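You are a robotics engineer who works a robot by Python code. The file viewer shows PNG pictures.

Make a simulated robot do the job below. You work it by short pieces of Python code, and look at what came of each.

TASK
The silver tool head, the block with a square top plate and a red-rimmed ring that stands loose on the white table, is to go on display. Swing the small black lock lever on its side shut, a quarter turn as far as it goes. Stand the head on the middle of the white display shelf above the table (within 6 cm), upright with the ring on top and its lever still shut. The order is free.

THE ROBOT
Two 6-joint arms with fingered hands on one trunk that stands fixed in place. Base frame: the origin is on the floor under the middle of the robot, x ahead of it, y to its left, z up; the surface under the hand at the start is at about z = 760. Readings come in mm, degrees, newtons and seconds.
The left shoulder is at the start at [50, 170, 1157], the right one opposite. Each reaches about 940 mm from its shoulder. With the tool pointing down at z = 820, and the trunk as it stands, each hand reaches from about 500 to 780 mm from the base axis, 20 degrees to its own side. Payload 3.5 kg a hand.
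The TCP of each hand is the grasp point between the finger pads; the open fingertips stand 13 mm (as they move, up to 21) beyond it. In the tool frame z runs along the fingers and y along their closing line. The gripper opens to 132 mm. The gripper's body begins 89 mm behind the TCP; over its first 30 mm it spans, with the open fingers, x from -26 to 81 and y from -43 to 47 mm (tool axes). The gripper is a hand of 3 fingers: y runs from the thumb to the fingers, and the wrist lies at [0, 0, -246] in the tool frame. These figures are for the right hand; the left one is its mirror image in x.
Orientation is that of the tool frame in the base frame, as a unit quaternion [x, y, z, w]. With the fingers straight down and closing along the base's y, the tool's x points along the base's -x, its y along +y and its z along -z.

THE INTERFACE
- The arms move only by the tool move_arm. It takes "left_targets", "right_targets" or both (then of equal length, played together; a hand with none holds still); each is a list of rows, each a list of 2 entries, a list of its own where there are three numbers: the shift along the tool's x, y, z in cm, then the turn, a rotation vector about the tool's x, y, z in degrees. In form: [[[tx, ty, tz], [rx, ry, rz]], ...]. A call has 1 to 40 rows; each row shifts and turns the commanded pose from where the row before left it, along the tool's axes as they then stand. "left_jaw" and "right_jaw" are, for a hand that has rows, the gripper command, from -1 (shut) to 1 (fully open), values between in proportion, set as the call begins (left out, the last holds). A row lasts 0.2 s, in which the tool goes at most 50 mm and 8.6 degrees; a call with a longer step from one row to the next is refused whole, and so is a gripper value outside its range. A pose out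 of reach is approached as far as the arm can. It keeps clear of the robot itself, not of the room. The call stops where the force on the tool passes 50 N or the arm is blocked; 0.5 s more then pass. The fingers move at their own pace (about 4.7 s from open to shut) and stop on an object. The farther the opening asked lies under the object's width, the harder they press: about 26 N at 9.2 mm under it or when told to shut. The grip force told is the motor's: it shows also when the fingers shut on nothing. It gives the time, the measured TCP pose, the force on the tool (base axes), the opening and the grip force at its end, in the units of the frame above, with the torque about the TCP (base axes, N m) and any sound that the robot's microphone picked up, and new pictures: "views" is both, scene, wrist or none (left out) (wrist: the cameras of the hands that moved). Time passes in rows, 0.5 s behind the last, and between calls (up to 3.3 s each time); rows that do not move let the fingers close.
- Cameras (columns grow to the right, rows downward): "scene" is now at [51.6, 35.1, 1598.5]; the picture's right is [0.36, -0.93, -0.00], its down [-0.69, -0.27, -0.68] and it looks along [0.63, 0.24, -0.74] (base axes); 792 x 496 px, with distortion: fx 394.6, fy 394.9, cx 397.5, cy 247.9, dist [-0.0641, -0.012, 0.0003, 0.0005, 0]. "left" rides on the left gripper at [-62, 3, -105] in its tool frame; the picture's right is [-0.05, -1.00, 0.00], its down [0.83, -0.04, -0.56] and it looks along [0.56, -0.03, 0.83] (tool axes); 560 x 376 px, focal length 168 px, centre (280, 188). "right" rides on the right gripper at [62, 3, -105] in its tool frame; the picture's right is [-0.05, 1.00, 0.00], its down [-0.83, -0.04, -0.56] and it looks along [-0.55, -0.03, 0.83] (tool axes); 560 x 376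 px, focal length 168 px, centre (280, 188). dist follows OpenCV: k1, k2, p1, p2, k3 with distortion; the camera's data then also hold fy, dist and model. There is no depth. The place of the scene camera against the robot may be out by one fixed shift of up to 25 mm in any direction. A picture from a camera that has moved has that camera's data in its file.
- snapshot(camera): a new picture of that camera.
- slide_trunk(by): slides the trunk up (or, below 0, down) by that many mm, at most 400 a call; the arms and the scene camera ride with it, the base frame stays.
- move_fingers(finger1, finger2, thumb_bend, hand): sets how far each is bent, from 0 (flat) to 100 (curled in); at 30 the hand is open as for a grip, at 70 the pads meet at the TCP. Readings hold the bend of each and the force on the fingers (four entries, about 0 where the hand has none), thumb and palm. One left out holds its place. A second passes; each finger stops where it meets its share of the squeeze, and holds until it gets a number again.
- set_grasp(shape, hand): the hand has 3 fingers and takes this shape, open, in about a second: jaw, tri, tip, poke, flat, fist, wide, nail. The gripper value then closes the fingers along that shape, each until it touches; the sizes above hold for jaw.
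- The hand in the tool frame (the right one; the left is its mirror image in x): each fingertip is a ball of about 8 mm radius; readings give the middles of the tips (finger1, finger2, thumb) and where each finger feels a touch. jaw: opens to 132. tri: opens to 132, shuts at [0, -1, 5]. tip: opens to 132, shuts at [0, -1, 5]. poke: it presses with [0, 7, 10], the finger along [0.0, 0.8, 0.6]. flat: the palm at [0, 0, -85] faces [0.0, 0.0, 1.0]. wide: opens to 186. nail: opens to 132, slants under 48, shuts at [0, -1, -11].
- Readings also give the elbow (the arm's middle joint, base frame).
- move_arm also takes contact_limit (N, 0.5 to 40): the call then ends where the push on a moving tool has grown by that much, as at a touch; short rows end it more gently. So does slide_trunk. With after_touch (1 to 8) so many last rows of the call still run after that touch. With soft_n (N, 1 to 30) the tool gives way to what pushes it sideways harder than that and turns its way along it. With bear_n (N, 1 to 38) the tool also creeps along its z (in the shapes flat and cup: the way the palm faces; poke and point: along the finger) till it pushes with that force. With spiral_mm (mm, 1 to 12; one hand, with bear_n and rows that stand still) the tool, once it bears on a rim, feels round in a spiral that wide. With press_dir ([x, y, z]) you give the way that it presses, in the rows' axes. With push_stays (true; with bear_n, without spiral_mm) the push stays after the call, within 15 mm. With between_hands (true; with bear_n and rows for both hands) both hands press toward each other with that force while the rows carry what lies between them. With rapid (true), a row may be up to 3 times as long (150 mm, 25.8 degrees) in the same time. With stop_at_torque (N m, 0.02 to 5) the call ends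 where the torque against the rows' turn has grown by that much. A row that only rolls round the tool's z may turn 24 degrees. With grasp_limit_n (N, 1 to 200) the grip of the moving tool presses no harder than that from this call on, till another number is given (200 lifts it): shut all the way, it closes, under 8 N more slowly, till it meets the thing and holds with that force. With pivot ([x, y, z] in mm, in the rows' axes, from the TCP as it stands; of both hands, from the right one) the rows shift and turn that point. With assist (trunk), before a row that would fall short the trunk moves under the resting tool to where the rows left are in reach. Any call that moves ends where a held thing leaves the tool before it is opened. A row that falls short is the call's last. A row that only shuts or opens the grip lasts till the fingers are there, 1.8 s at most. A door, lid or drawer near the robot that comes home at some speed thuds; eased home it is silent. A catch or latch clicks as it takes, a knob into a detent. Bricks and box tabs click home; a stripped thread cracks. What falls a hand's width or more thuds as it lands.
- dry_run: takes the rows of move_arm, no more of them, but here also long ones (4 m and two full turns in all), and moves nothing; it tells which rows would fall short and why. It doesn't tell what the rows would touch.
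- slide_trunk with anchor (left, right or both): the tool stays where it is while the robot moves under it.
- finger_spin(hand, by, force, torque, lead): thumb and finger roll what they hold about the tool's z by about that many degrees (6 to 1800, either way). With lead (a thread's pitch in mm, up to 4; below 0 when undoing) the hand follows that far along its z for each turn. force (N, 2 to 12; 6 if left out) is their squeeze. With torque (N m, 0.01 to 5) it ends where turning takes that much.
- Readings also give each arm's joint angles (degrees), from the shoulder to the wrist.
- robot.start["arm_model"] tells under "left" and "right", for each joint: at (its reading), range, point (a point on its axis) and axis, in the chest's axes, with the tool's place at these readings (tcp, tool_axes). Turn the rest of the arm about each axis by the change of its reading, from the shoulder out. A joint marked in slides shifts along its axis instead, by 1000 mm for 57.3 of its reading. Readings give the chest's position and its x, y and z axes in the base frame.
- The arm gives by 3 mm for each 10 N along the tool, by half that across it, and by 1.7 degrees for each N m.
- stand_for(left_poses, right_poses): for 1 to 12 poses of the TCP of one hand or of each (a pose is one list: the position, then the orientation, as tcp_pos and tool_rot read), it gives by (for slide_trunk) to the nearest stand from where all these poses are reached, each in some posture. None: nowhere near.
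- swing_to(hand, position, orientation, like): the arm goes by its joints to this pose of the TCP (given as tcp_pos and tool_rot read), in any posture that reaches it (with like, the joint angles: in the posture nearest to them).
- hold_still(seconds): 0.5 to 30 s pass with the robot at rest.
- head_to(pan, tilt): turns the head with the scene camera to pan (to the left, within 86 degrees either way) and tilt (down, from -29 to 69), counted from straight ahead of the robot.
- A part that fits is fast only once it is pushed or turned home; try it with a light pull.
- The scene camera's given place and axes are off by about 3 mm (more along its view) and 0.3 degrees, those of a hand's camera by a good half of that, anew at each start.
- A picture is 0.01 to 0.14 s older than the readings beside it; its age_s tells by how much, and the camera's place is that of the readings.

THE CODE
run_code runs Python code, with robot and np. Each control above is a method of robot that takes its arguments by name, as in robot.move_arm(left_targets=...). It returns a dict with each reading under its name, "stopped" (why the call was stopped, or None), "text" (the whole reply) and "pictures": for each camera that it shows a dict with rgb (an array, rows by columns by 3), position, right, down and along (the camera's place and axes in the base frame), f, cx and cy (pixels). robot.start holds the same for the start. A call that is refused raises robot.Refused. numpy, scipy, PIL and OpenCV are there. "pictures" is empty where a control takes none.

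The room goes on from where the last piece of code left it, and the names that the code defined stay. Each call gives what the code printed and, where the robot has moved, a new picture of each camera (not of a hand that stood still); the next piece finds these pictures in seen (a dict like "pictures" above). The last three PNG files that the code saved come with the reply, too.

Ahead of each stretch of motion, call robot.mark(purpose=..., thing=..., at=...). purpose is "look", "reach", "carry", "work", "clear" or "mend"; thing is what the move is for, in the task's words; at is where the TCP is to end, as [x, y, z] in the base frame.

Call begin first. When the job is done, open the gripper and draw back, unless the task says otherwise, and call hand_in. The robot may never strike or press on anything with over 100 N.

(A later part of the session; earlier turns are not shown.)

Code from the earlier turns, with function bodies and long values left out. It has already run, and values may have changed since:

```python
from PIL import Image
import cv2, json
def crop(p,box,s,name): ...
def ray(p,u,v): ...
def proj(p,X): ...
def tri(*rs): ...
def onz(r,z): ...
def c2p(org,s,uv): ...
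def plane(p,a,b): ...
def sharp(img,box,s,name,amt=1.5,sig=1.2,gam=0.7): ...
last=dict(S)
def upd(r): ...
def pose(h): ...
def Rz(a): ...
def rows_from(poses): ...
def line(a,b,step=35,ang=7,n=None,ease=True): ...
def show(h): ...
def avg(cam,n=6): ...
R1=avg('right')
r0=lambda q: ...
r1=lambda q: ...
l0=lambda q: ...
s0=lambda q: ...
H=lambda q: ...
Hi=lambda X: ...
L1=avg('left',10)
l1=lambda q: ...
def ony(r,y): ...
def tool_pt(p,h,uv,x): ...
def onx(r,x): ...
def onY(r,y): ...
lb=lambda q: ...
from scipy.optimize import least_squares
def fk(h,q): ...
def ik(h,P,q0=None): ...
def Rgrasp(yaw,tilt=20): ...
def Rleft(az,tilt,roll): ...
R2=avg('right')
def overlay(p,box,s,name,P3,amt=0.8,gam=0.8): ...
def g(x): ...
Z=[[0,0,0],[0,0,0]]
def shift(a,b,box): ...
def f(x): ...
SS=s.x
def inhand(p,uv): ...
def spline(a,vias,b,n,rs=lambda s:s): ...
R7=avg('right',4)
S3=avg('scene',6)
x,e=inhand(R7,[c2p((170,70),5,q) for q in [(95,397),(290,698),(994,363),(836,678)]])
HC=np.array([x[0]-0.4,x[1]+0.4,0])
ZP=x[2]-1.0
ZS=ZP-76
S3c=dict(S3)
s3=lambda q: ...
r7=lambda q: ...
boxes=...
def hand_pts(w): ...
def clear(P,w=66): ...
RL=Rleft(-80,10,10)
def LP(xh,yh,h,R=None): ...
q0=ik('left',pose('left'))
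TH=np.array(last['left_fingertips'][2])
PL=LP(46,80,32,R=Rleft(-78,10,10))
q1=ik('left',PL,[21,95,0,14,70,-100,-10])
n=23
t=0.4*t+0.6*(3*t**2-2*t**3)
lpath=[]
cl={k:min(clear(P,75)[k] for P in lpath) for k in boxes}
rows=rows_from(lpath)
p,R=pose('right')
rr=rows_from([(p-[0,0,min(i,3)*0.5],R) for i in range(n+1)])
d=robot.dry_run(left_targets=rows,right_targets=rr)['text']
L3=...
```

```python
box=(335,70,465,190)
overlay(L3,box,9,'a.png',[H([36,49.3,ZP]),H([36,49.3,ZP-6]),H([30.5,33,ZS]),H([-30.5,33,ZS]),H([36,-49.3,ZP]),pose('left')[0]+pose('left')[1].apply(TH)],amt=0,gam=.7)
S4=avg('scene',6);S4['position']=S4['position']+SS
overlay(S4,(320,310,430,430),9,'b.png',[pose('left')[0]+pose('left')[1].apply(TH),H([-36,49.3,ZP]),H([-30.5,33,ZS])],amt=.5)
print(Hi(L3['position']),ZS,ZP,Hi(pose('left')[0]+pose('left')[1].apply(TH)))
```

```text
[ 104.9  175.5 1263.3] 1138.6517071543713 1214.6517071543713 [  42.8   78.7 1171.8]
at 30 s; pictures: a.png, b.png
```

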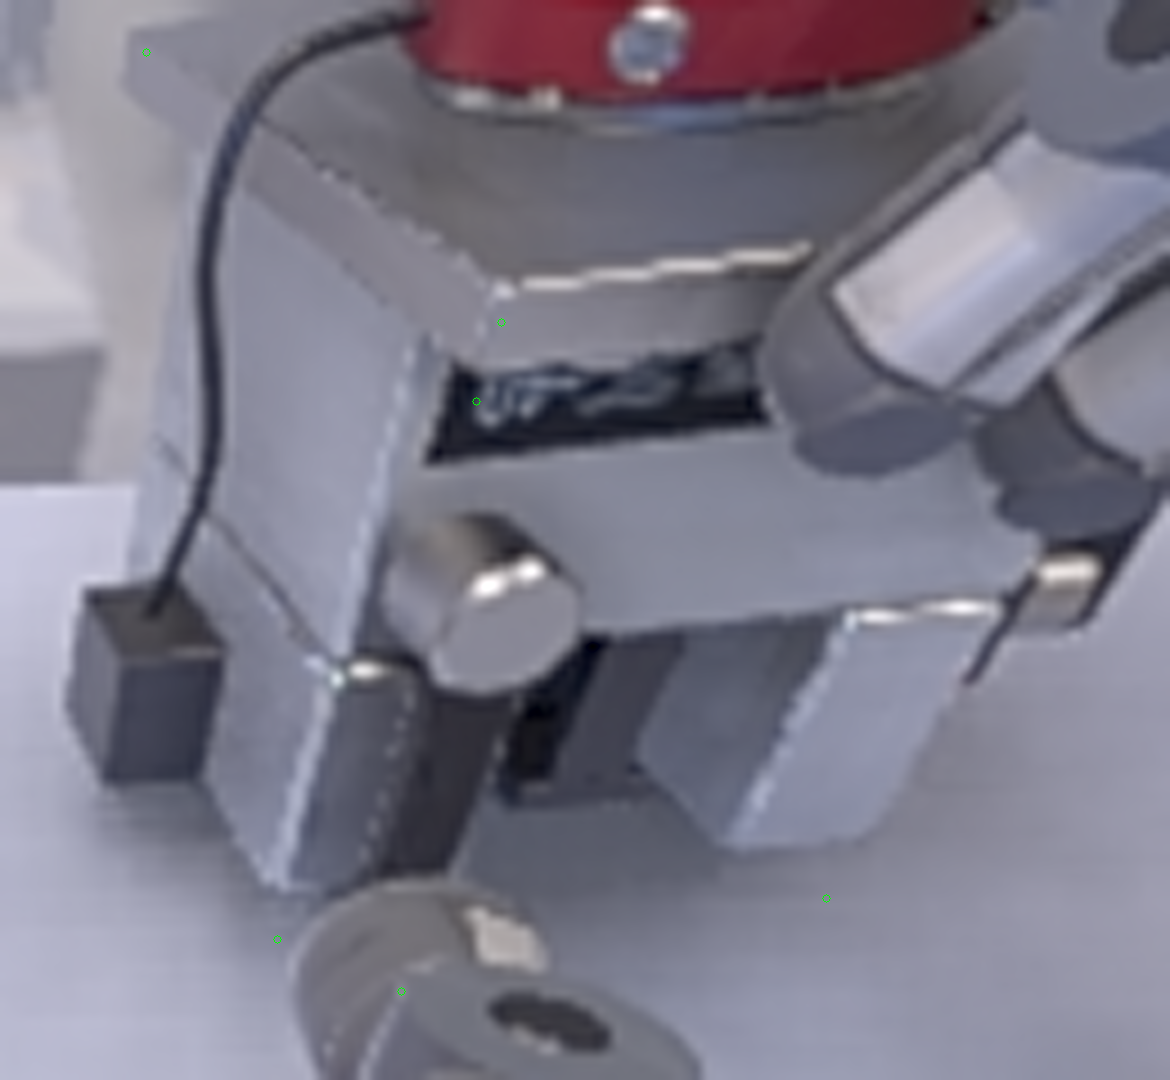

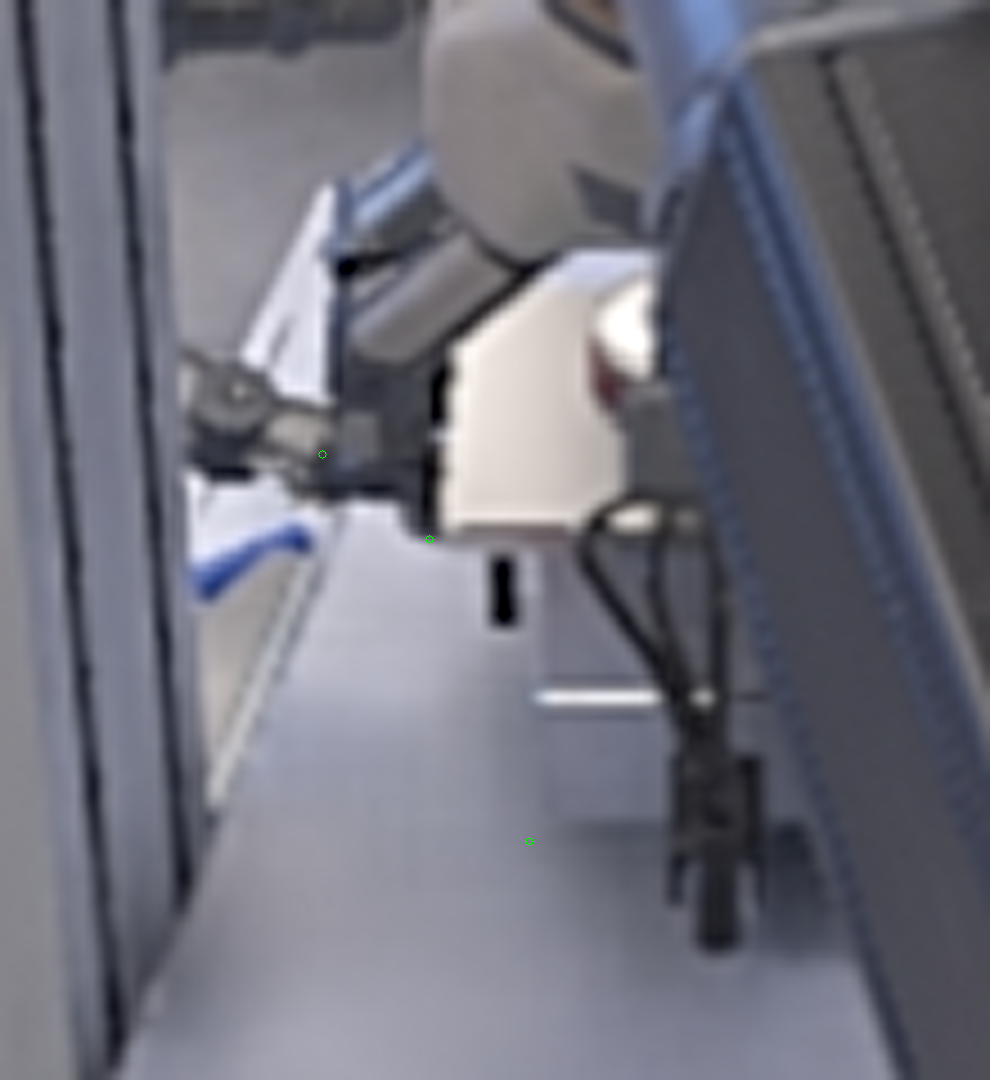

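```python
# params: plate a,b ; body c,d ; height h ; leg top t ; hub x,y,z ; lever y, tip z
def model(m):
    a,b,c,d,h,t,hx,hy,hz,ly,lz=m
    return dict(NR=(-a,-b,0),FR=(a,-b,0),NL=(-a,b,0),FL=(a,b,0),fNR=(-c,-d,-h),fNL=(-c,d,-h),fFL=(c,d,-h),fFR=(c,-d,-h),tNL=(-c,d,-t),tFL=(c,d,-t),tNR=(-c,-d,-t),tFR=(c,-d,-t),hub=(hx,hy,-hz),tip=(hx,ly,-lz))
T0=(np.array([801.9,-138.9,837.3]),-28.1);T1=(np.array([HC[0],HC[1],ZP]),9.4)
V=[(L3,T1,(335,70),9,dict(FL=(497,288),FR=(128,35),fFL=(272,892),fNL=(868,840),tFL=(337,672),tNL=(1005,603),hub=(508,632),tFR=(150,437))),
   (L1,T0,(460,80),11,dict(NL=(472,512),FL=(955,238),FR=(955,635),NR=(520,843),fNL=(165,485),tNL=(300,505),tFL=(610,315),hub=(662,274),tip=(452,264))),
   (R7,T1,(170,70),5,dict(NR=(95,397),FR=(290,698),NL=(994,363),FL=(836,678),fNR=(338,95),fNL=(738,73),tNR=(313,199),tNL=(768,180))),
   (R2,T0,(210,25),8,dict(NR=(83,792),NL=(1046,756),fNR=(318,502),tNR=(298,603),tNL=(818,588))),
   (R1,T0,(230,165),10,dict(NR=(705,445),FR=(145,440),NL=(663,890),FL=(205,885),fNR=(615,226),fFR=(290,228),tNR=(650,333),tFR=(232,333))),
   (S4,T1,(320,310),9,dict(NL=(443,523),fNL=(549,822),tNL=(543,698),tip=(505,624)))]
m0=np.array([36,49.3,30,32.5,75,47,22,47,38,44,72])
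def f(x):
    M=model(x[:11]);out=[(x[1]-49.3)*3]
    for i,(p,T,org,s,ob) in enumerate(V):
        o=x[11+4*i:15+4*i]
        for k,q in ob.items(): out+=list(proj(p,Rz(T[1]+o[3]).apply(M[k])+T[0]+o[:3])[0]-c2p(org,s,q))
        out+=list(o[:3]/6)+[o[3]/1.5]
    return np.array(out)
s=least_squares(f,np.r_[m0,np.zeros(4*len(V))],loss='soft_l1',f_scale=0.5);print(s.x[:11]);print(s.x[11:].reshape(-1,4));print(s.fun)
MM=s.x
```

```text
[36.6 49.2 32.9 32.3 73.  43.5 24.6 45.7 32.9 43.1 73.8]
[[-0.4 -2.9  1.7  0.9]
 [ 2.7 -6.5 -0.1  0.5]
 [ 0.6 -0.3  1.  -0.2]
 [ 0.  -0.1  0.6 -0.4]
 [-1.2 -1.9  1.2 -0.1]
 [ 2.4 -2.1  2.2  0.1]]
[-0.4  1.5 -0.1  1.3 -0.3 -0.3  0.2 -0.9  0.2 -0.5 -0.  -0.1  0.2  0.1
  0.2 -0.  -0.5 -0.1 -0.5  0.3  0.6  0.  -0.3  0.   0.2  0.   0.1 -0.
  0.8 -0.5 -0.6 -1.2  0.3  4.5 -1.8  0.3  0.4 -0.3 -0.1  0.5 -1.1 -0.
  0.3  0.  -0.1  0.2  0.1  0.3 -0.6 -0.7  0.5  0.1  0.3 -0.1  0.8 -0.1
 -0.  -0.1 -0.4  0.1 -0.   0.2 -0.1 -0.  -0.4  0.  -0.3  0.1  0.1 -0.2
  0.8  0.2  0.2  0.  -0.   0.1 -0.3 -0.2 -1.1  0.3 -1.  -0.3  0.2  1.
  0.3  2.   0.7 -3.3  0.2 -0.4  0.3  0.1 -0.  -0.2 -0.3  0.2 -0.1  0.1
  0.2 -0.3 -0.  -0.   0.3  0.1 -0.4  0.4 -0.4  0.4  0.1]
at 30 s; pictures: none, as the robot has not moved
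```

```python
V[1][4].pop('tFL');V[4][4].pop('fFR');V[4][4].pop('fNR')
s=least_squares(f,MM,loss='soft_l1',f_scale=0.5);MM=s.x;print(s.x[:11]);print(s.x[11:].reshape(-1,4));print(s.fun)
o=MM[11:15]
HC=np.array([T1[0][0]+o[0],T1[0][1]+o[1],0]);HR=Rz(T1[1]+o[3]*0.5);ZP=T1[0][2]+o[2];ZS=ZP-MM[4]
print(HC,ZP,ZS)
l3=lambda q: ray(L3,*c2p((335,70),9,q))
for n_,q,ys in [('hub',(508,632),(44,46,48)),('lever outer face L',(452,705),(44,45.5)),('R',(513,700),(44,45.5)),('lowR',(450,868),(44,45.5)),('lowL',(385,872),(44,45.5)),('foot',(272,892),(31,33)),('hubbase',(452,572),(31,33))]:
    print(n_,[ony(l3(q),y)-[0,0,ZS] for y in ys])
hx,hy,hz=MM[6],MM[7],ZP-MM[8]
overlay(L3,box,9,'a.png',[H([hx-r_*np.sin(a),45,hz-r_*np.cos(a)]) for a in np.radians([0,30,60,90]) for r_ in (0,12,24,37)]+[H(np.array(v)+[0,0,ZP]) for v in model(MM[:11]).values()],amt=0,gam=.6)
for k in last['right_fingertips']: print('right tip',Hi(pose('right')[0]+pose('right')[1].apply(k))-[0,0,ZS])
print('post corner',onz(ray(L3,*c2p((300,90),4,(645,512))),ZS))
```

```text
[36.6 49.2 33.1 32.3 72.7 43.4 24.3 45.4 32.9 43.  73.7]
[[-0.4 -2.9  1.6  0.9]
 [ 3.  -6.1  0.1  0.4]
 [ 0.7 -0.3  1.  -0.2]
 [ 0.1 -0.2  0.6 -0.4]
 [-1.  -1.6  1.2 -0.2]
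 [ 2.3 -2.1  2.3  0.2]]
[-0.4  1.2  0.1  1.3 -0.1 -0.6 -0.  -0.7  0.  -0.8 -0.1  0.1  0.2  0.1
  0.2 -0.1 -0.6 -0.1 -0.5  0.3  0.6  0.1 -0.5  0.2  0.   0.1 -0.   0.
  0.7 -0.4 -0.7 -1.2  0.2  0.3  0.4 -0.3 -0.2  0.5 -1.   0.   0.2  0.1
 -0.   0.2  0.1  0.3 -0.6 -0.7  0.5  0.   0.3 -0.   0.8 -0.1 -0.1 -0.1
 -0.4  0.1 -0.   0.2 -0.1 -0.  -0.4  0.  -0.3  0.   0.1 -0.2  0.7  0.2
  0.1  0.  -0.   0.1 -0.3 -0.2 -0.9  0.3 -0.9 -0.4  0.3  0.9  0.4 -0.2
  0.5 -0.   0.2 -0.2 -0.3  0.2 -0.1  0.1  0.2 -0.3 -0.   0.   0.3  0.1
 -0.3  0.4 -0.3  0.4  0.1]
[618.7 110.    0. ] 1216.235080196489 1143.5206887730035
hub [array([23.1, 44. , 39. ]), array([24.4, 46. , 40.2]), array([25.6, 48. , 41.4])]
lever outer face L [array([25.9, 44. , 31.4]), array([26.8, 45.5, 32.4])]
R [array([20.2, 44. , 31.3]), array([21.2, 45.5, 32.3])]
lowR [array([20. , 44. , 10.7]), array([21. , 45.5, 12. ])]
lowL [array([26.8, 44. , 10.9]), array([27.7, 45.5, 12.1])]
foot [array([31.5, 31. , -1.3]), array([32.5, 33. ,  0.3])]
hubbase [array([22.7, 31. , 38.7]), array([23.9, 33. , 39.8])]
right tip [-10.8  52.5  59.4]
right tip [11.3 54.6 68.9]
right tip [ -0.3 -55.4  65.5]
post corner [ 586.7  205.7 1143.5]
at 30 s; pictures: a.png
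```

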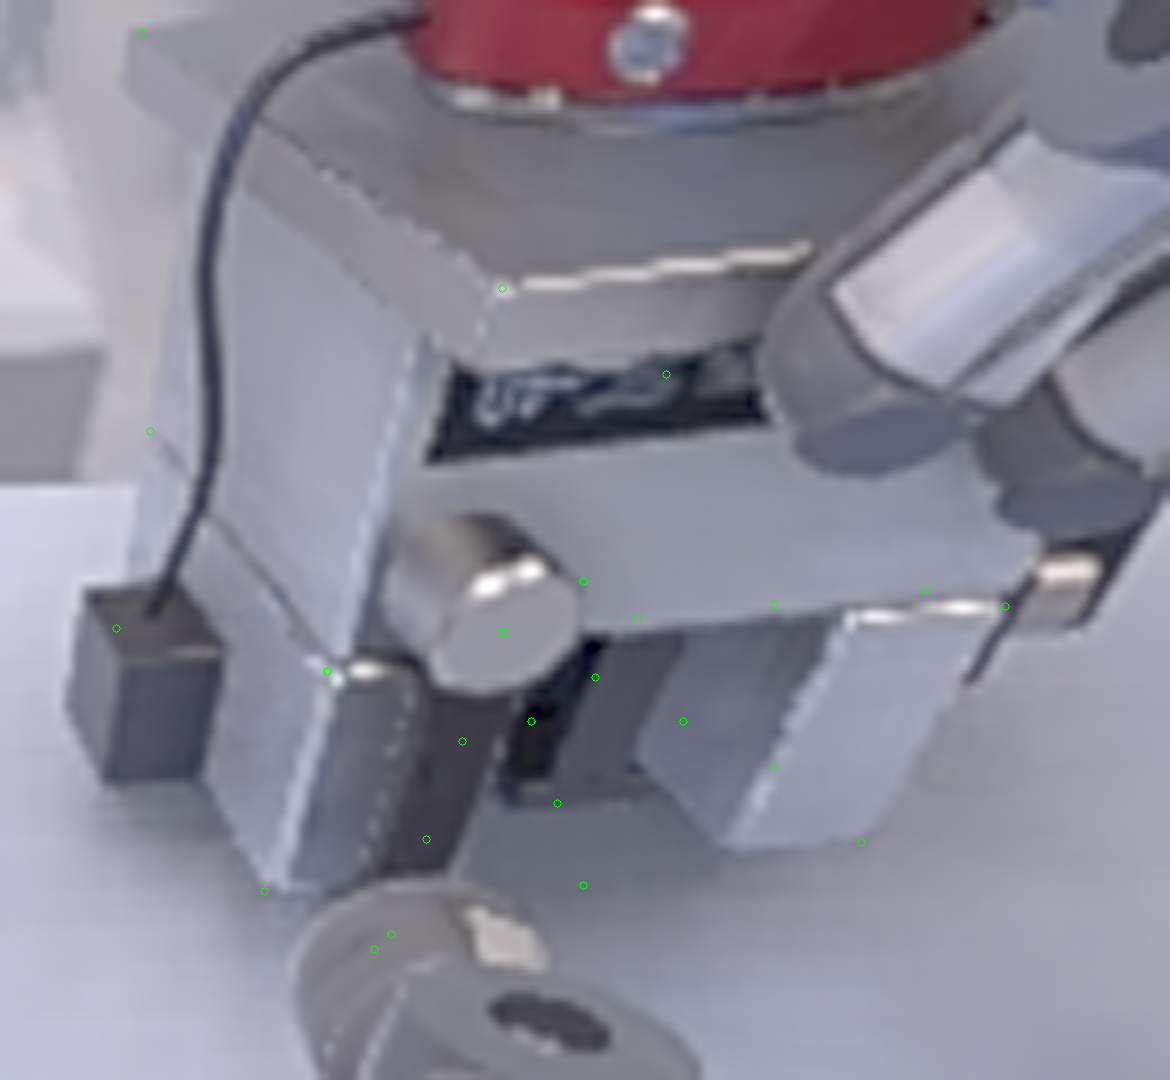

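```python
boxes['shelf']=([420,20,1090],[795,203,ZS])
def thumb():
    p,R=pose('left');return Hi(p+R.apply(last['left_fingertips'][2]))-[0,0,ZS]
print(thumb())
P=LP(41.5,45.5,16,R=Rleft(-79,10,10));print(clear(P,75),ik('left',P))
rows=rows_from(line(pose('left'),P,n=7))
p,R=pose('right');rr=rows_from([(p-[0,0,min(i,4)*0.5],R) for i in range(8)])
robot.mark(purpose='reach',thing='black lock lever',at=P[0].tolist())
r=upd(robot.move_arm(left_targets=rows,right_targets=rr,contact_limit=10));show('left');show('right');print(thumb())
L4=avg('left',6);sharp(L4['rgb'],(340,60,500,220),7,'a.png',amt=0,gam=.65)
S5=avg('scene',6);sharp(S5['rgb'],(320,310,430,430),9,'b.png',amt=.5)
```

```text
[44.4 81.2 28.3]
{'post': 51, 'bracket': 23, 'shelf': 8} [  21.3   95.     0.    14.6   80.7 -101.    -6.8]
left stopped None t 32.4 {'tcp_pos': [723.9, 175.7, 1174.2], 'tool_rot': [0.539, 0.545, -0.362, 0.53], 'wrist_force': [-0.7, -0.5, 0.1], 'ft_torque': [0.03, 0.03, 0.01], 'grip_width': 132.0, 'finger_force': 0.1, 'shape': 'jaw', 'bend': [30.0, 30.0, 30.0], 'finger forces': [0.0, 0.0, 0.0, 0.1, 0.1, 0.0], 'fingertips': [[-11.4, 74.2, 4.6], [11.5, 73.9, 5.1], [0.5, -74.9, 3.7]], 'joint angles': [21.3, 95.2, 0.0, 14.6, 80.7, -101.0, -6.9], 'elbow': [585.2, 377.3, 1208.9], 'mean force': [0.04, 0.06, -0.29]}
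right stopped None t 32.4 {'tcp_pos': [617.7, 112.1, 1211.8], 'tool_rot': [-0.085, 0.977, 0.016, 0.193], 'wrist_force': [-1.0, 0.9, 2.7], 'ft_torque': [-0.04, -0.02, 0.01], 'grip_width': 88.3, 'finger_force': 26.1, 'shape': 'jaw', 'bend': [44.0, 42.0, 42.0], 'finger forces': [11.7, 13.9, 0.0, 0.0, 26.3, 0.1], 'fingertips': [[12.3, 50.6, 5.1], [-12.6, 54.2, 4.9], [0.3, -57.3, 3.7]], 'joint angles': [-29.3, 117.6, 0.0, 11.1, -7.4, -96.3, -72.8], 'elbow': [448.6, 53.6, 1393.9], 'mean force': [0.08, 0.11, -8.97], 'touch': [[11.6, 47.9, -2.9], [-12.3, 48.5, 5.4], [0.3, -52.2, -0.3]]}
[41.3 44.1 16.3]
at 32 s; pictures: scene, left, a.png, b.png
```

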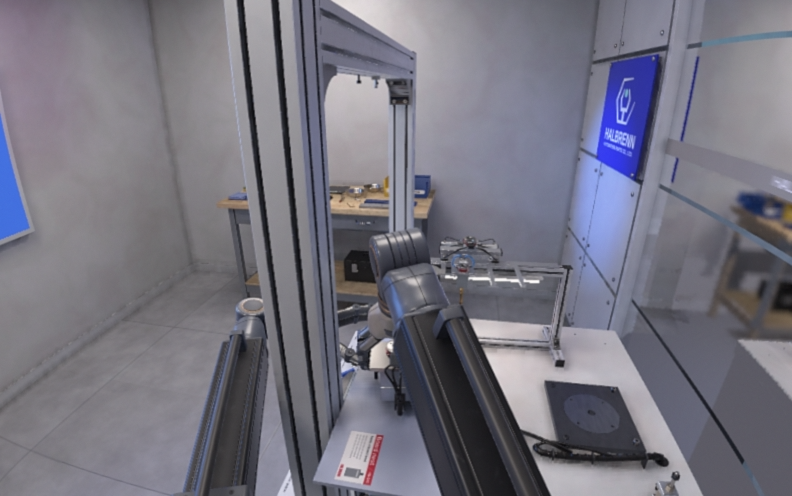

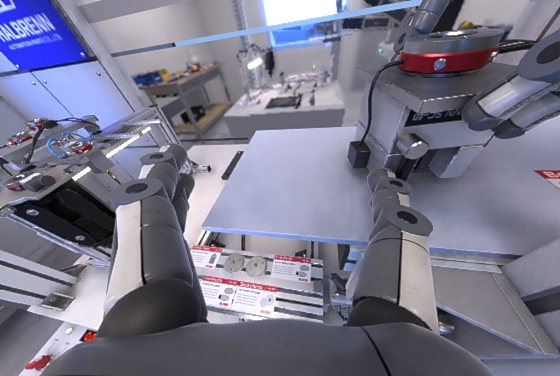

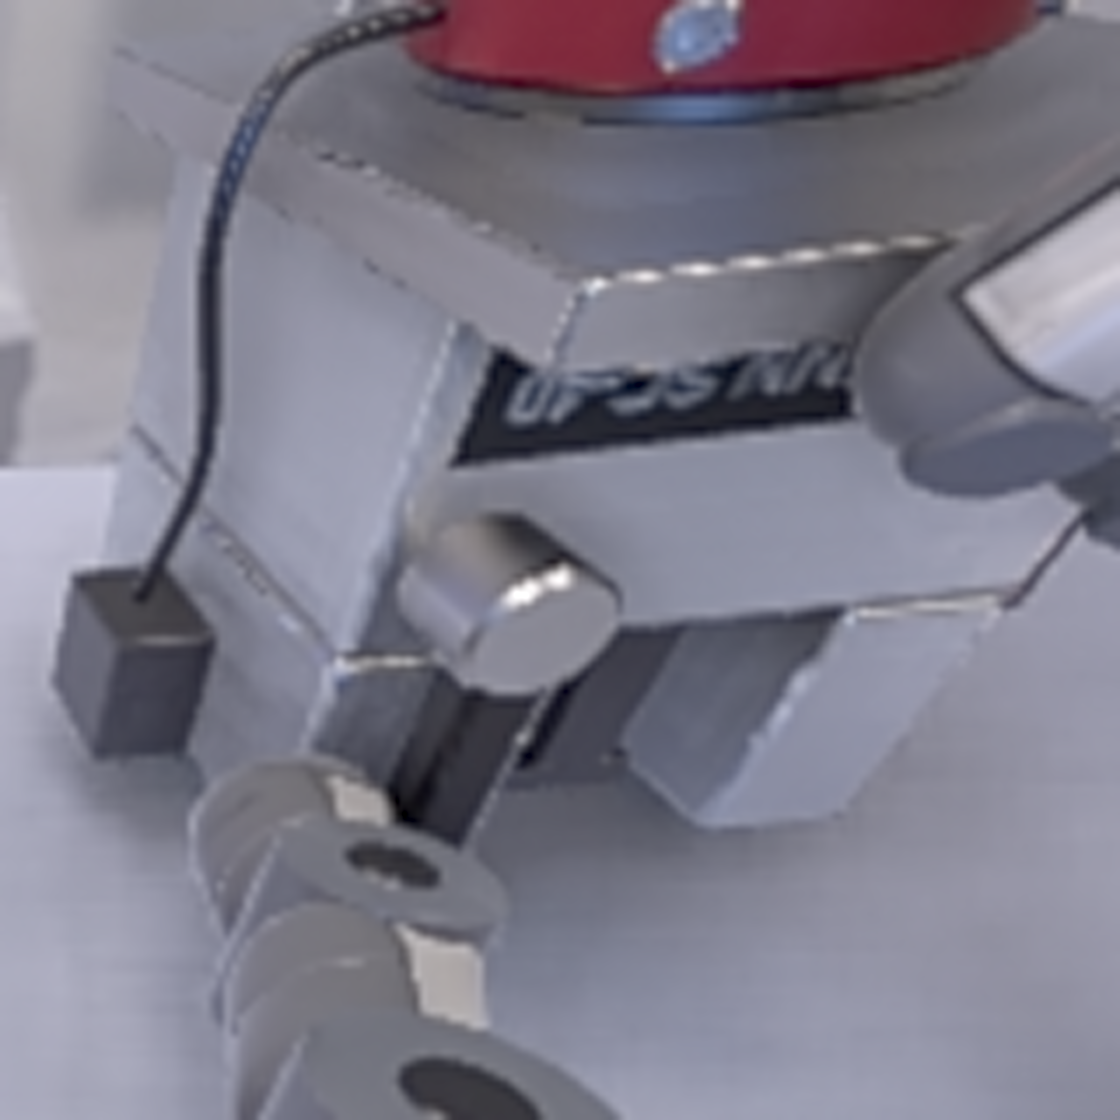

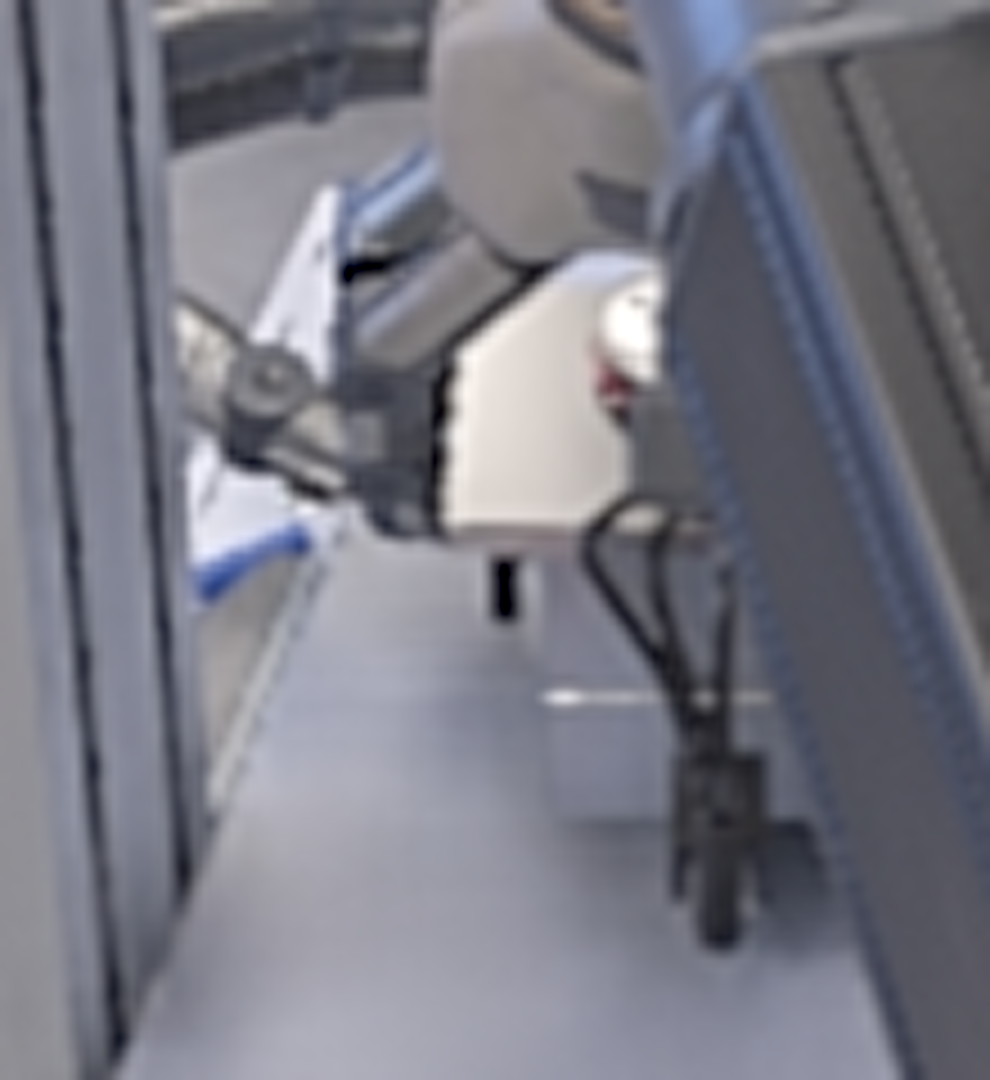

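```python
M=model(MM[:11])
def fitoff(p,org,s,ob):
    def f(o): return np.r_[np.concatenate([proj(p,H(np.array(M[k])+o+[0,0,ZP]))[0]-c2p(org,s,q) for k,q in ob.items()]),o/8]
    z=least_squares(f,np.zeros(3));return z.x,z.fun
o,e=fitoff(L4,(340,60),7,dict(hub=(550,632),FL=(585,285),tFL=(335,662),fNL=(838,812),tNL=(1005,597),tFR=(127,425)));print(o,e)
if np.abs(o).max()<2.5:
    way=[(39,16),(36,15.8),(33,15.6),(30,15.5),(26.5,15.5),(23,15.5),(19.5,15.5),(16,15.5),(12.5,15.8),(9,16.5)]
    path=[pose('left')]+[LP(x,44.6,h,R=Rleft(-79-5*(i+1)/len(way),10,10)) for i,(x,h) in enumerate(way)]
    print(clear(path[-1],75),ik('left',path[-1]))
    robot.mark(purpose='work',thing='black lock lever',at=LP(-5,44.6,29,R=Rleft(-85,10,10))[0].tolist())
    r=upd(robot.move_arm(left_targets=rows_from(path),contact_limit=5));show('left');show('right');print(thumb(),[l for l in r['text'].splitlines() if 'sound' in l or 'click' in l])
    L5=avg('left',6);sharp(L5['rgb'],(290,60,470,220),6,'a.png',amt=0,gam=.65)
    S5=avg('scene',6);sharp(S5['rgb'],(320,310,430,430),9,'b.png',amt=.5)
```

```text
[-1.  -0.8  0.1] [-1.7  0.4  0.  -0.   0.4  0.2 -0.1 -0.   0.8 -0.5  1.  -0.1 -0.1 -0.1
  0. ]
{'post': 24, 'bracket': 26, 'shelf': 9} [  20.8   95.1    0.    13.9   81.  -105.4   -7.4]
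left stopped stopped in row 5 (left hand): the force on the tool changed by as much as was asked; the commanded pose now lies on the row's line, as far along as the tool got t 34.0 {'tcp_pos': [717.6, 173.2, 1172.3], 'tool_rot': [0.543, 0.54, -0.369, 0.526], 'wrist_force': [3.3, -1.2, 0.2], 'ft_torque': [0.0, -0.06, 0.06], 'grip_width': 132.0, 'finger_force': 0.1, 'shape': 'jaw', 'bend': [30.0, 30.0, 30.0], 'finger forces': [0.0, 0.0, 0.1, 0.0, 4.0, 0.1], 'fingertips': [[-11.4, 74.2, 4.6], [11.5, 73.9, 5.1], [0.8, -74.3, 5.2]], 'joint angles': [21.2, 95.1, 0.0, 14.5, 80.8, -102.1, -7.1], 'elbow': [582.5, 376.1, 1207.1], 'mean force': [0.04, 0.06, -0.29], 'touch': [None, None, [-5.0, -82.2, 8.4]]}
right stopped stopped in row 5 (left hand): the force on the tool changed by as much as was asked; the commanded pose now lies on the row's line, as far along as the tool got t 34.0 {'tcp_pos': [616.8, 111.0, 1213.3], 'tool_rot': [-0.087, 0.978, 0.016, 0.191], 'wrist_force': [-2.3, -0.1, -4.6], 'ft_torque': [0.01, 0.0, 0.18], 'grip_width': 88.2, 'finger_force': 25.7, 'shape': 'jaw', 'bend': [45.0, 42.0, 42.0], 'finger forces': [13.4, 13.7, 0.0, 0.1, 27.2, 0.0], 'fingertips': [[12.3, 50.6, 5.1], [-12.6, 54.2, 4.9], [0.3, -57.3, 3.7]], 'joint angles': [-29.2, 117.8, 0.0, 11.0, -7.2, -96.6, -73.1], 'elbow': [444.5, 51.5, 1393.4], 'mean force': [0.08, 0.11, -8.97], 'touch': [[11.8, 48.4, -1.6], [-12.5, 48.4, 5.2], [0.1, -52.2, 0.5]]}
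[35.2 42.7 14.3] []
at 34 s; pictures: scene, left, a.png, b.png
```

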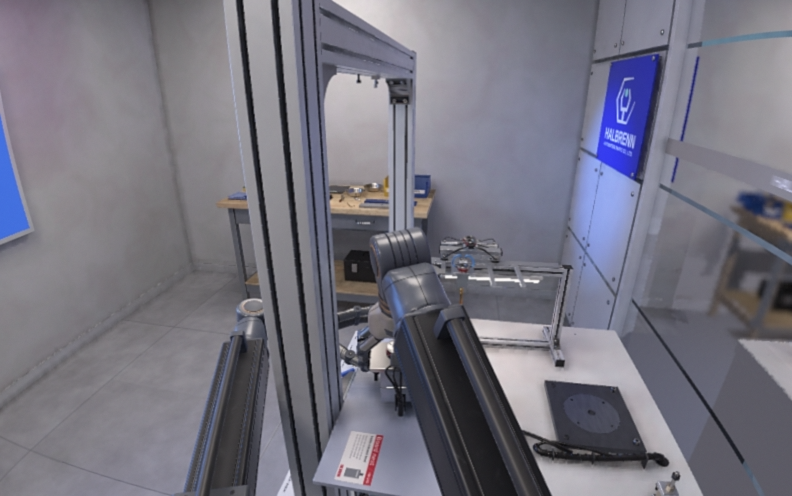

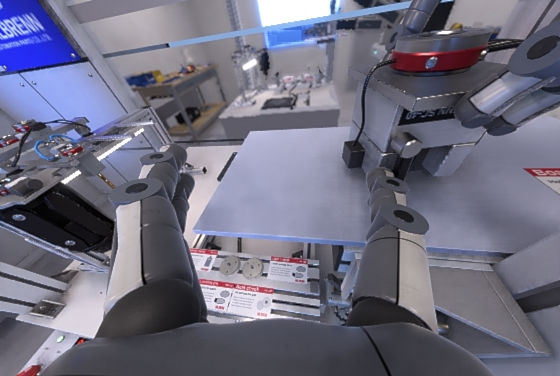

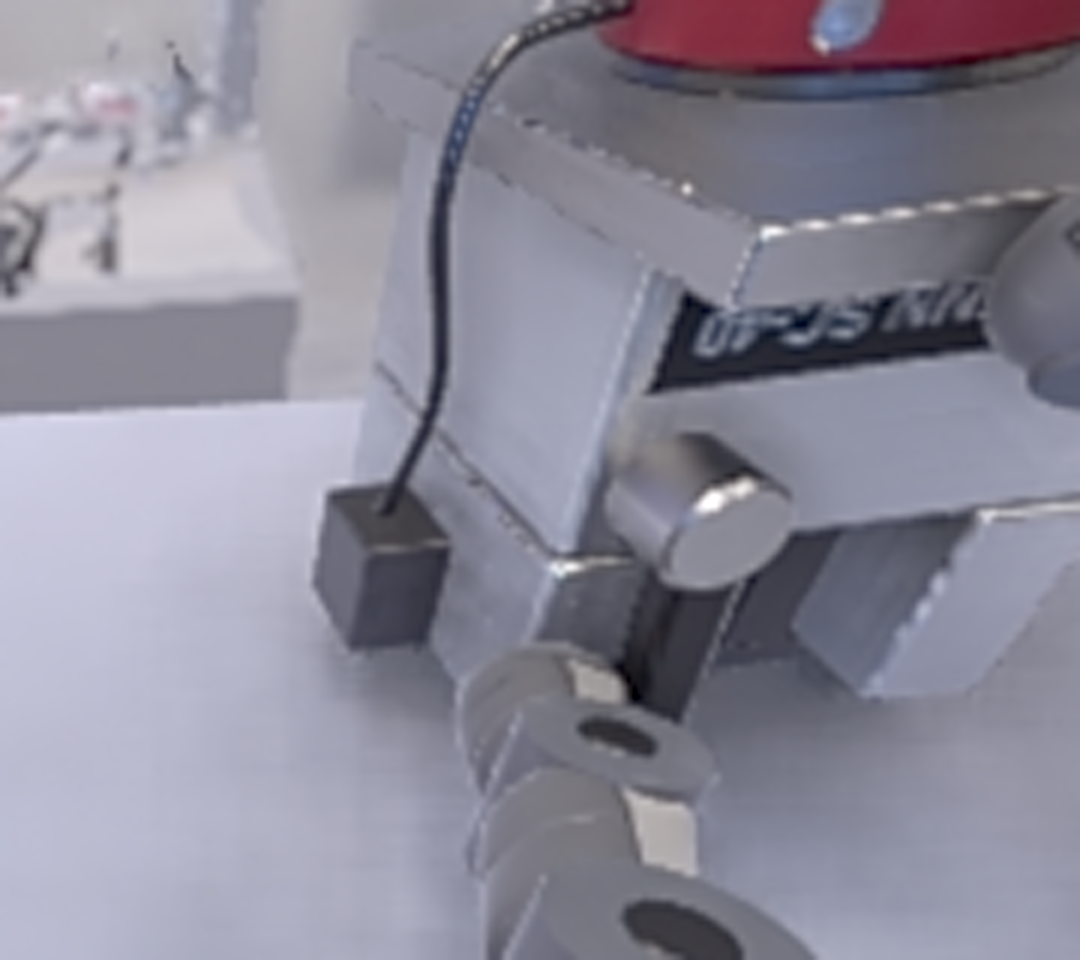

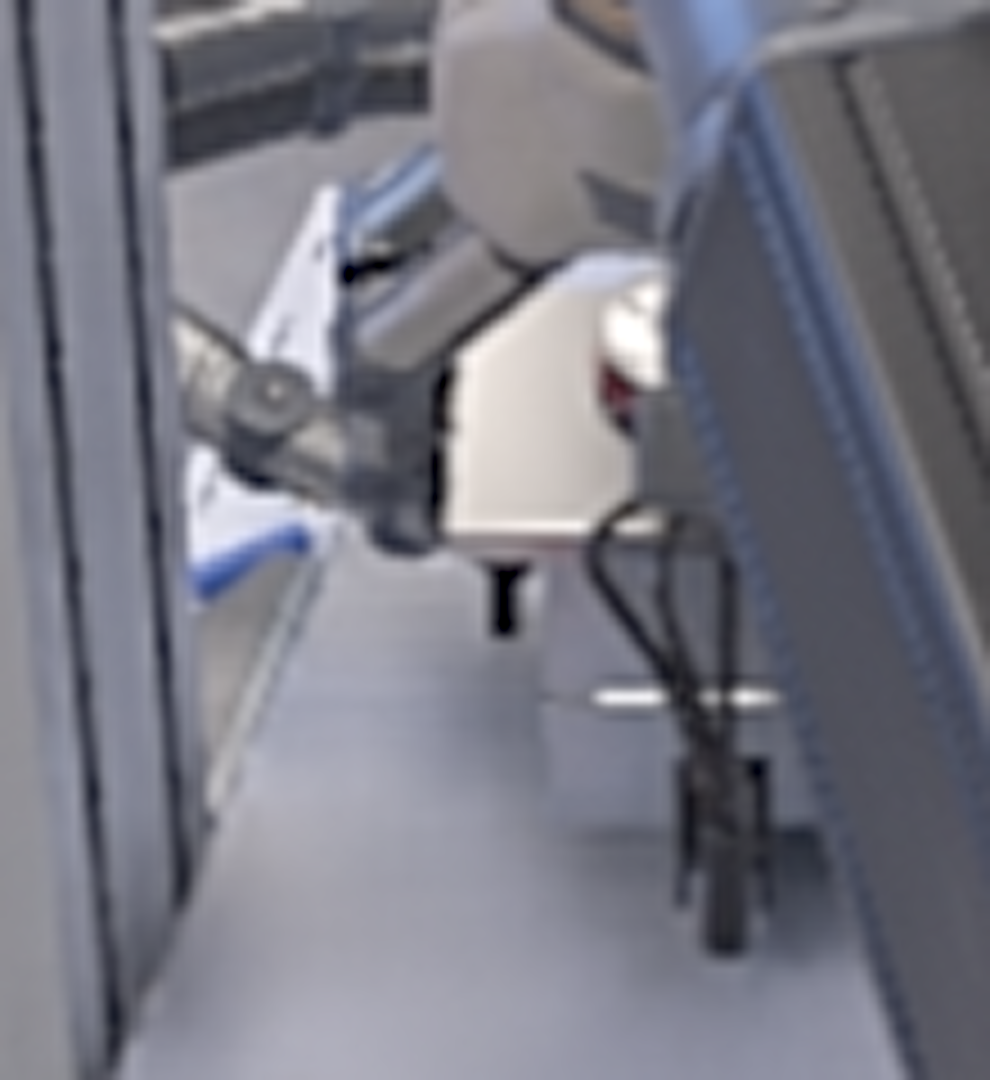

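```python
def rect(p,y=45.2,xr=(50,-40),hr=(80,-10),s=6,off=(0,0,0),gam=.55):
    xs=np.linspace(xr[0],xr[1],abs(xr[0]-xr[1])*s);hs=np.linspace(hr[0],hr[1],abs(hr[0]-hr[1])*s)
    X,Hh=np.meshgrid(xs,hs);P=H(np.stack([X.ravel(),np.full(X.size,y),Hh.ravel()+ZS],1)+off)
    uv=proj(p,P).reshape(*X.shape,2).astype(np.float32)
    im=cv2.remap(np.asarray(p['rgb'],np.float32),uv[...,0],uv[...,1],cv2.INTER_CUBIC)
    im=(255*(im.clip(0,255)/255)**gam).astype(np.uint8)
    cx=int((xr[0]-24.3)*s);cy=int((hr[0]-39.8)*s)
    im[::4,cx]=(0,255,0);im[cy,::4]=(0,255,0);return im
r=upd(robot.hold_still(seconds=1.5));show('left');show('right');print(thumb())
L6=avg('left',6)
Image.fromarray(np.vstack([np.hstack([rect(L3),rect(L4)]),np.hstack([rect(L5),rect(L6)])])).save('a.png')
```

```text
left stopped None t 35.5 {'tcp_pos': [717.6, 173.3, 1172.2], 'tool_rot': [0.542, 0.541, -0.371, 0.525], 'wrist_force': [5.0, -0.5, -0.9], 'ft_torque': [0.02, -0.14, 0.09], 'grip_width': 131.6, 'finger_force': 0.1, 'shape': 'jaw', 'bend': [30.0, 30.0, 30.0], 'finger forces': [0.0, 0.1, 0.1, 0.0, 5.1, 0.1], 'fingertips': [[-11.4, 74.2, 4.6], [11.5, 73.9, 5.1], [0.3, -74.8, 3.6]], 'joint angles': [21.2, 95.1, 0.0, 14.6, 80.9, -102.3, -6.8], 'elbow': [582.7, 375.0, 1209.7], 'mean force': [4.57, -0.18, -0.69], 'touch': [None, None, [-5.0, -83.5, 3.6]]}
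right stopped None t 35.5 {'tcp_pos': [616.6, 111.4, 1213.5], 'tool_rot': [-0.087, 0.978, 0.016, 0.191], 'wrist_force': [-3.1, -0.2, -3.0], 'ft_torque': [-0.02, 0.02, 0.22], 'grip_width': 88.2, 'finger_force': 25.9, 'shape': 'jaw', 'bend': [45.0, 42.0, 42.0], 'finger forces': [12.6, 13.8, 0.0, 0.0, 27.1, 0.0], 'fingertips': [[12.3, 50.6, 5.1], [-12.6, 54.2, 4.9], [0.3, -57.3, 3.7]], 'joint angles': [-29.3, 117.8, 0.0, 11.0, -7.2, -96.6, -73.2], 'elbow': [444.0, 50.2, 1397.7], 'mean force': [-2.88, -0.34, -4.65], 'touch': [[10.6, 48.3, -3.6], [-12.4, 49.6, 4.7], [0.2, -52.0, 0.0]]}
[34.6 44.4 15.2]
at 35 s; pictures: scene, a.png
```

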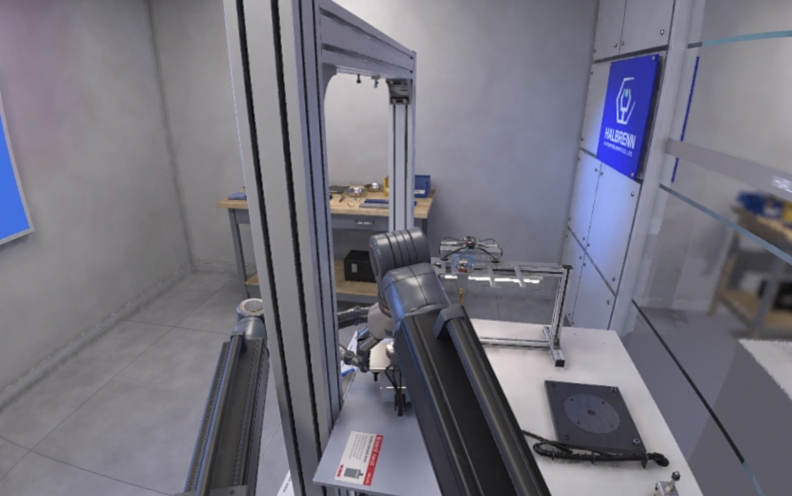

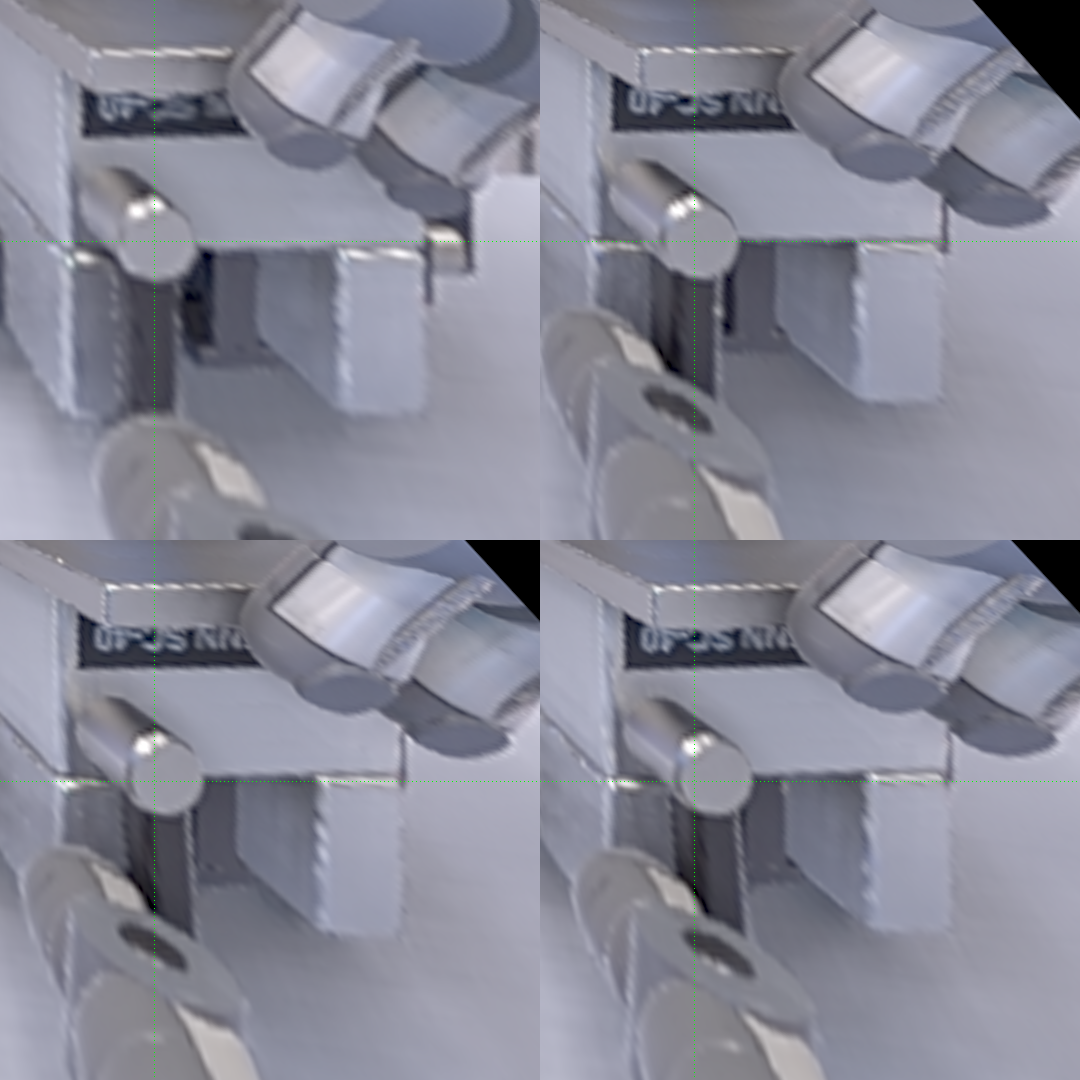

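```python
p,R=pose('right')
robot.mark(purpose='work',thing='silver tool head',at=(p-[0,0,3]).tolist())
r=upd(robot.move_arm(right_targets=[Z]*4,bear_n=5,press_dir=R.inv().apply([0,0,-1]).tolist(),push_stays=True));show('right');show('left')
t=thumb();Rl=pose('left')[1]
path=[pose('left')]+[LP(t[0]-d,44.6,15,R=Rl) for d in (1.2,2.4,3.6,4.8,6,7)]
robot.mark(purpose='work',thing='black lock lever',at=path[-1][0].tolist())
r=upd(robot.move_arm(left_targets=rows_from(path)+[Z,Z],contact_limit=4.5));show('left');show('right');print(thumb())
L7=avg('left',6)
Image.fromarray(np.hstack([rect(L6),rect(L7)])).save('a.png')
```

```text
right stopped None t 36.5 {'tcp_pos': [616.5, 111.4, 1213.5], 'tool_rot': [-0.087, 0.978, 0.016, 0.191], 'wrist_force': [-3.2, -1.2, -4.4], 'ft_torque': [-0.01, 0.02, 0.25], 'grip_width': 88.2, 'finger_force': 26.1, 'shape': 'jaw', 'bend': [45.0, 42.0, 42.0], 'finger forces': [12.6, 13.9, 0.0, 0.1, 27.1, 0.0], 'fingertips': [[12.3, 50.6, 5.1], [-12.6, 54.2, 4.9], [0.3, -57.3, 3.7]], 'joint angles': [-29.3, 117.8, 0.0, 11.0, -7.2, -96.6, -73.2], 'elbow': [444.0, 50.2, 1397.7], 'mean force': [-3.49, -0.72, -3.11], 'touch': [[10.6, 48.0, -3.0], [-11.4, 49.2, 4.4], [-0.3, -52.3, 0.0]], 'still pressing with': 5}
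left stopped None t 36.5 {'tcp_pos': [717.5, 173.3, 1172.2], 'tool_rot': [0.542, 0.541, -0.371, 0.525], 'wrist_force': [5.4, -0.1, -1.5], 'ft_torque': [-0.04, -0.16, 0.11], 'grip_width': 131.6, 'finger_force': 0.1, 'shape': 'jaw', 'bend': [30.0, 30.0, 30.0], 'finger forces': [0.0, 0.0, 0.0, 0.0, 4.9, 0.1], 'fingertips': [[-11.4, 74.2, 4.6], [11.5, 73.9, 5.1], [0.3, -74.8, 3.6]], 'joint angles': [21.2, 95.1, 0.0, 14.6, 80.9, -102.3, -6.8], 'elbow': [582.7, 375.0, 1209.7], 'mean force': [4.89, -0.11, -0.94], 'touch': [None, None, [-4.6, -84.4, 4.4]]}
left stopped None t 38.5 {'tcp_pos': [711.3, 174.5, 1171.6], 'tool_rot': [0.544, 0.539, -0.374, 0.523], 'wrist_force': [1.6, 1.0, -0.7], 'ft_torque': [0.02, -0.07, -0.07], 'grip_width': 132.0, 'finger_force': 0.0, 'shape': 'jaw', 'bend': [30.0, 30.0, 30.0], 'finger forces': [0.0, 0.1, 0.0, 0.1, 1.6, 0.0], 'fingertips': [[-11.4, 74.2, 4.6], [11.5, 73.9, 5.1], [-0.1, -76.2, 4.4]], 'joint angles': [21.4, 95.0, 0.0, 14.3, 80.9, -102.8, -6.8], 'elbow': [577.5, 376.2, 1205.0], 'mean force': [1.6, 0.46, -0.67], 'touch': [None, None, [-5.7, -84.9, 3.0]]}
right stopped None t 38.5 {'tcp_pos': [617.1, 111.3, 1213.8], 'tool_rot': [-0.086, 0.977, 0.017, 0.192], 'wrist_force': [-2.5, -0.3, -4.7], 'ft_torque': [0.06, 0.06, 0.11], 'grip_width': 88.2, 'finger_force': 26.3, 'shape': 'jaw', 'bend': [45.0, 42.0, 42.0], 'finger forces': [12.3, 14.0, 0.1, 0.1, 26.7, 0.1], 'fingertips': [[12.3, 50.6, 5.1], [-12.6, 54.2, 4.9], [0.3, -57.3, 3.7]], 'joint angles': [-29.2, 117.8, 0.0, 11.0, -7.2, -96.6, -73.0], 'elbow': [446.1, 50.6, 1393.6], 'mean force': [-2.26, 0.06, -3.91], 'touch': [[11.0, 47.8, -3.2], [-12.0, 48.8, 4.6], [-0.1, -51.7, -0.2]], 'still pressing with': 5}
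[27.1 46.5 14.8]
at 38 s; pictures: scene, left, a.png
```

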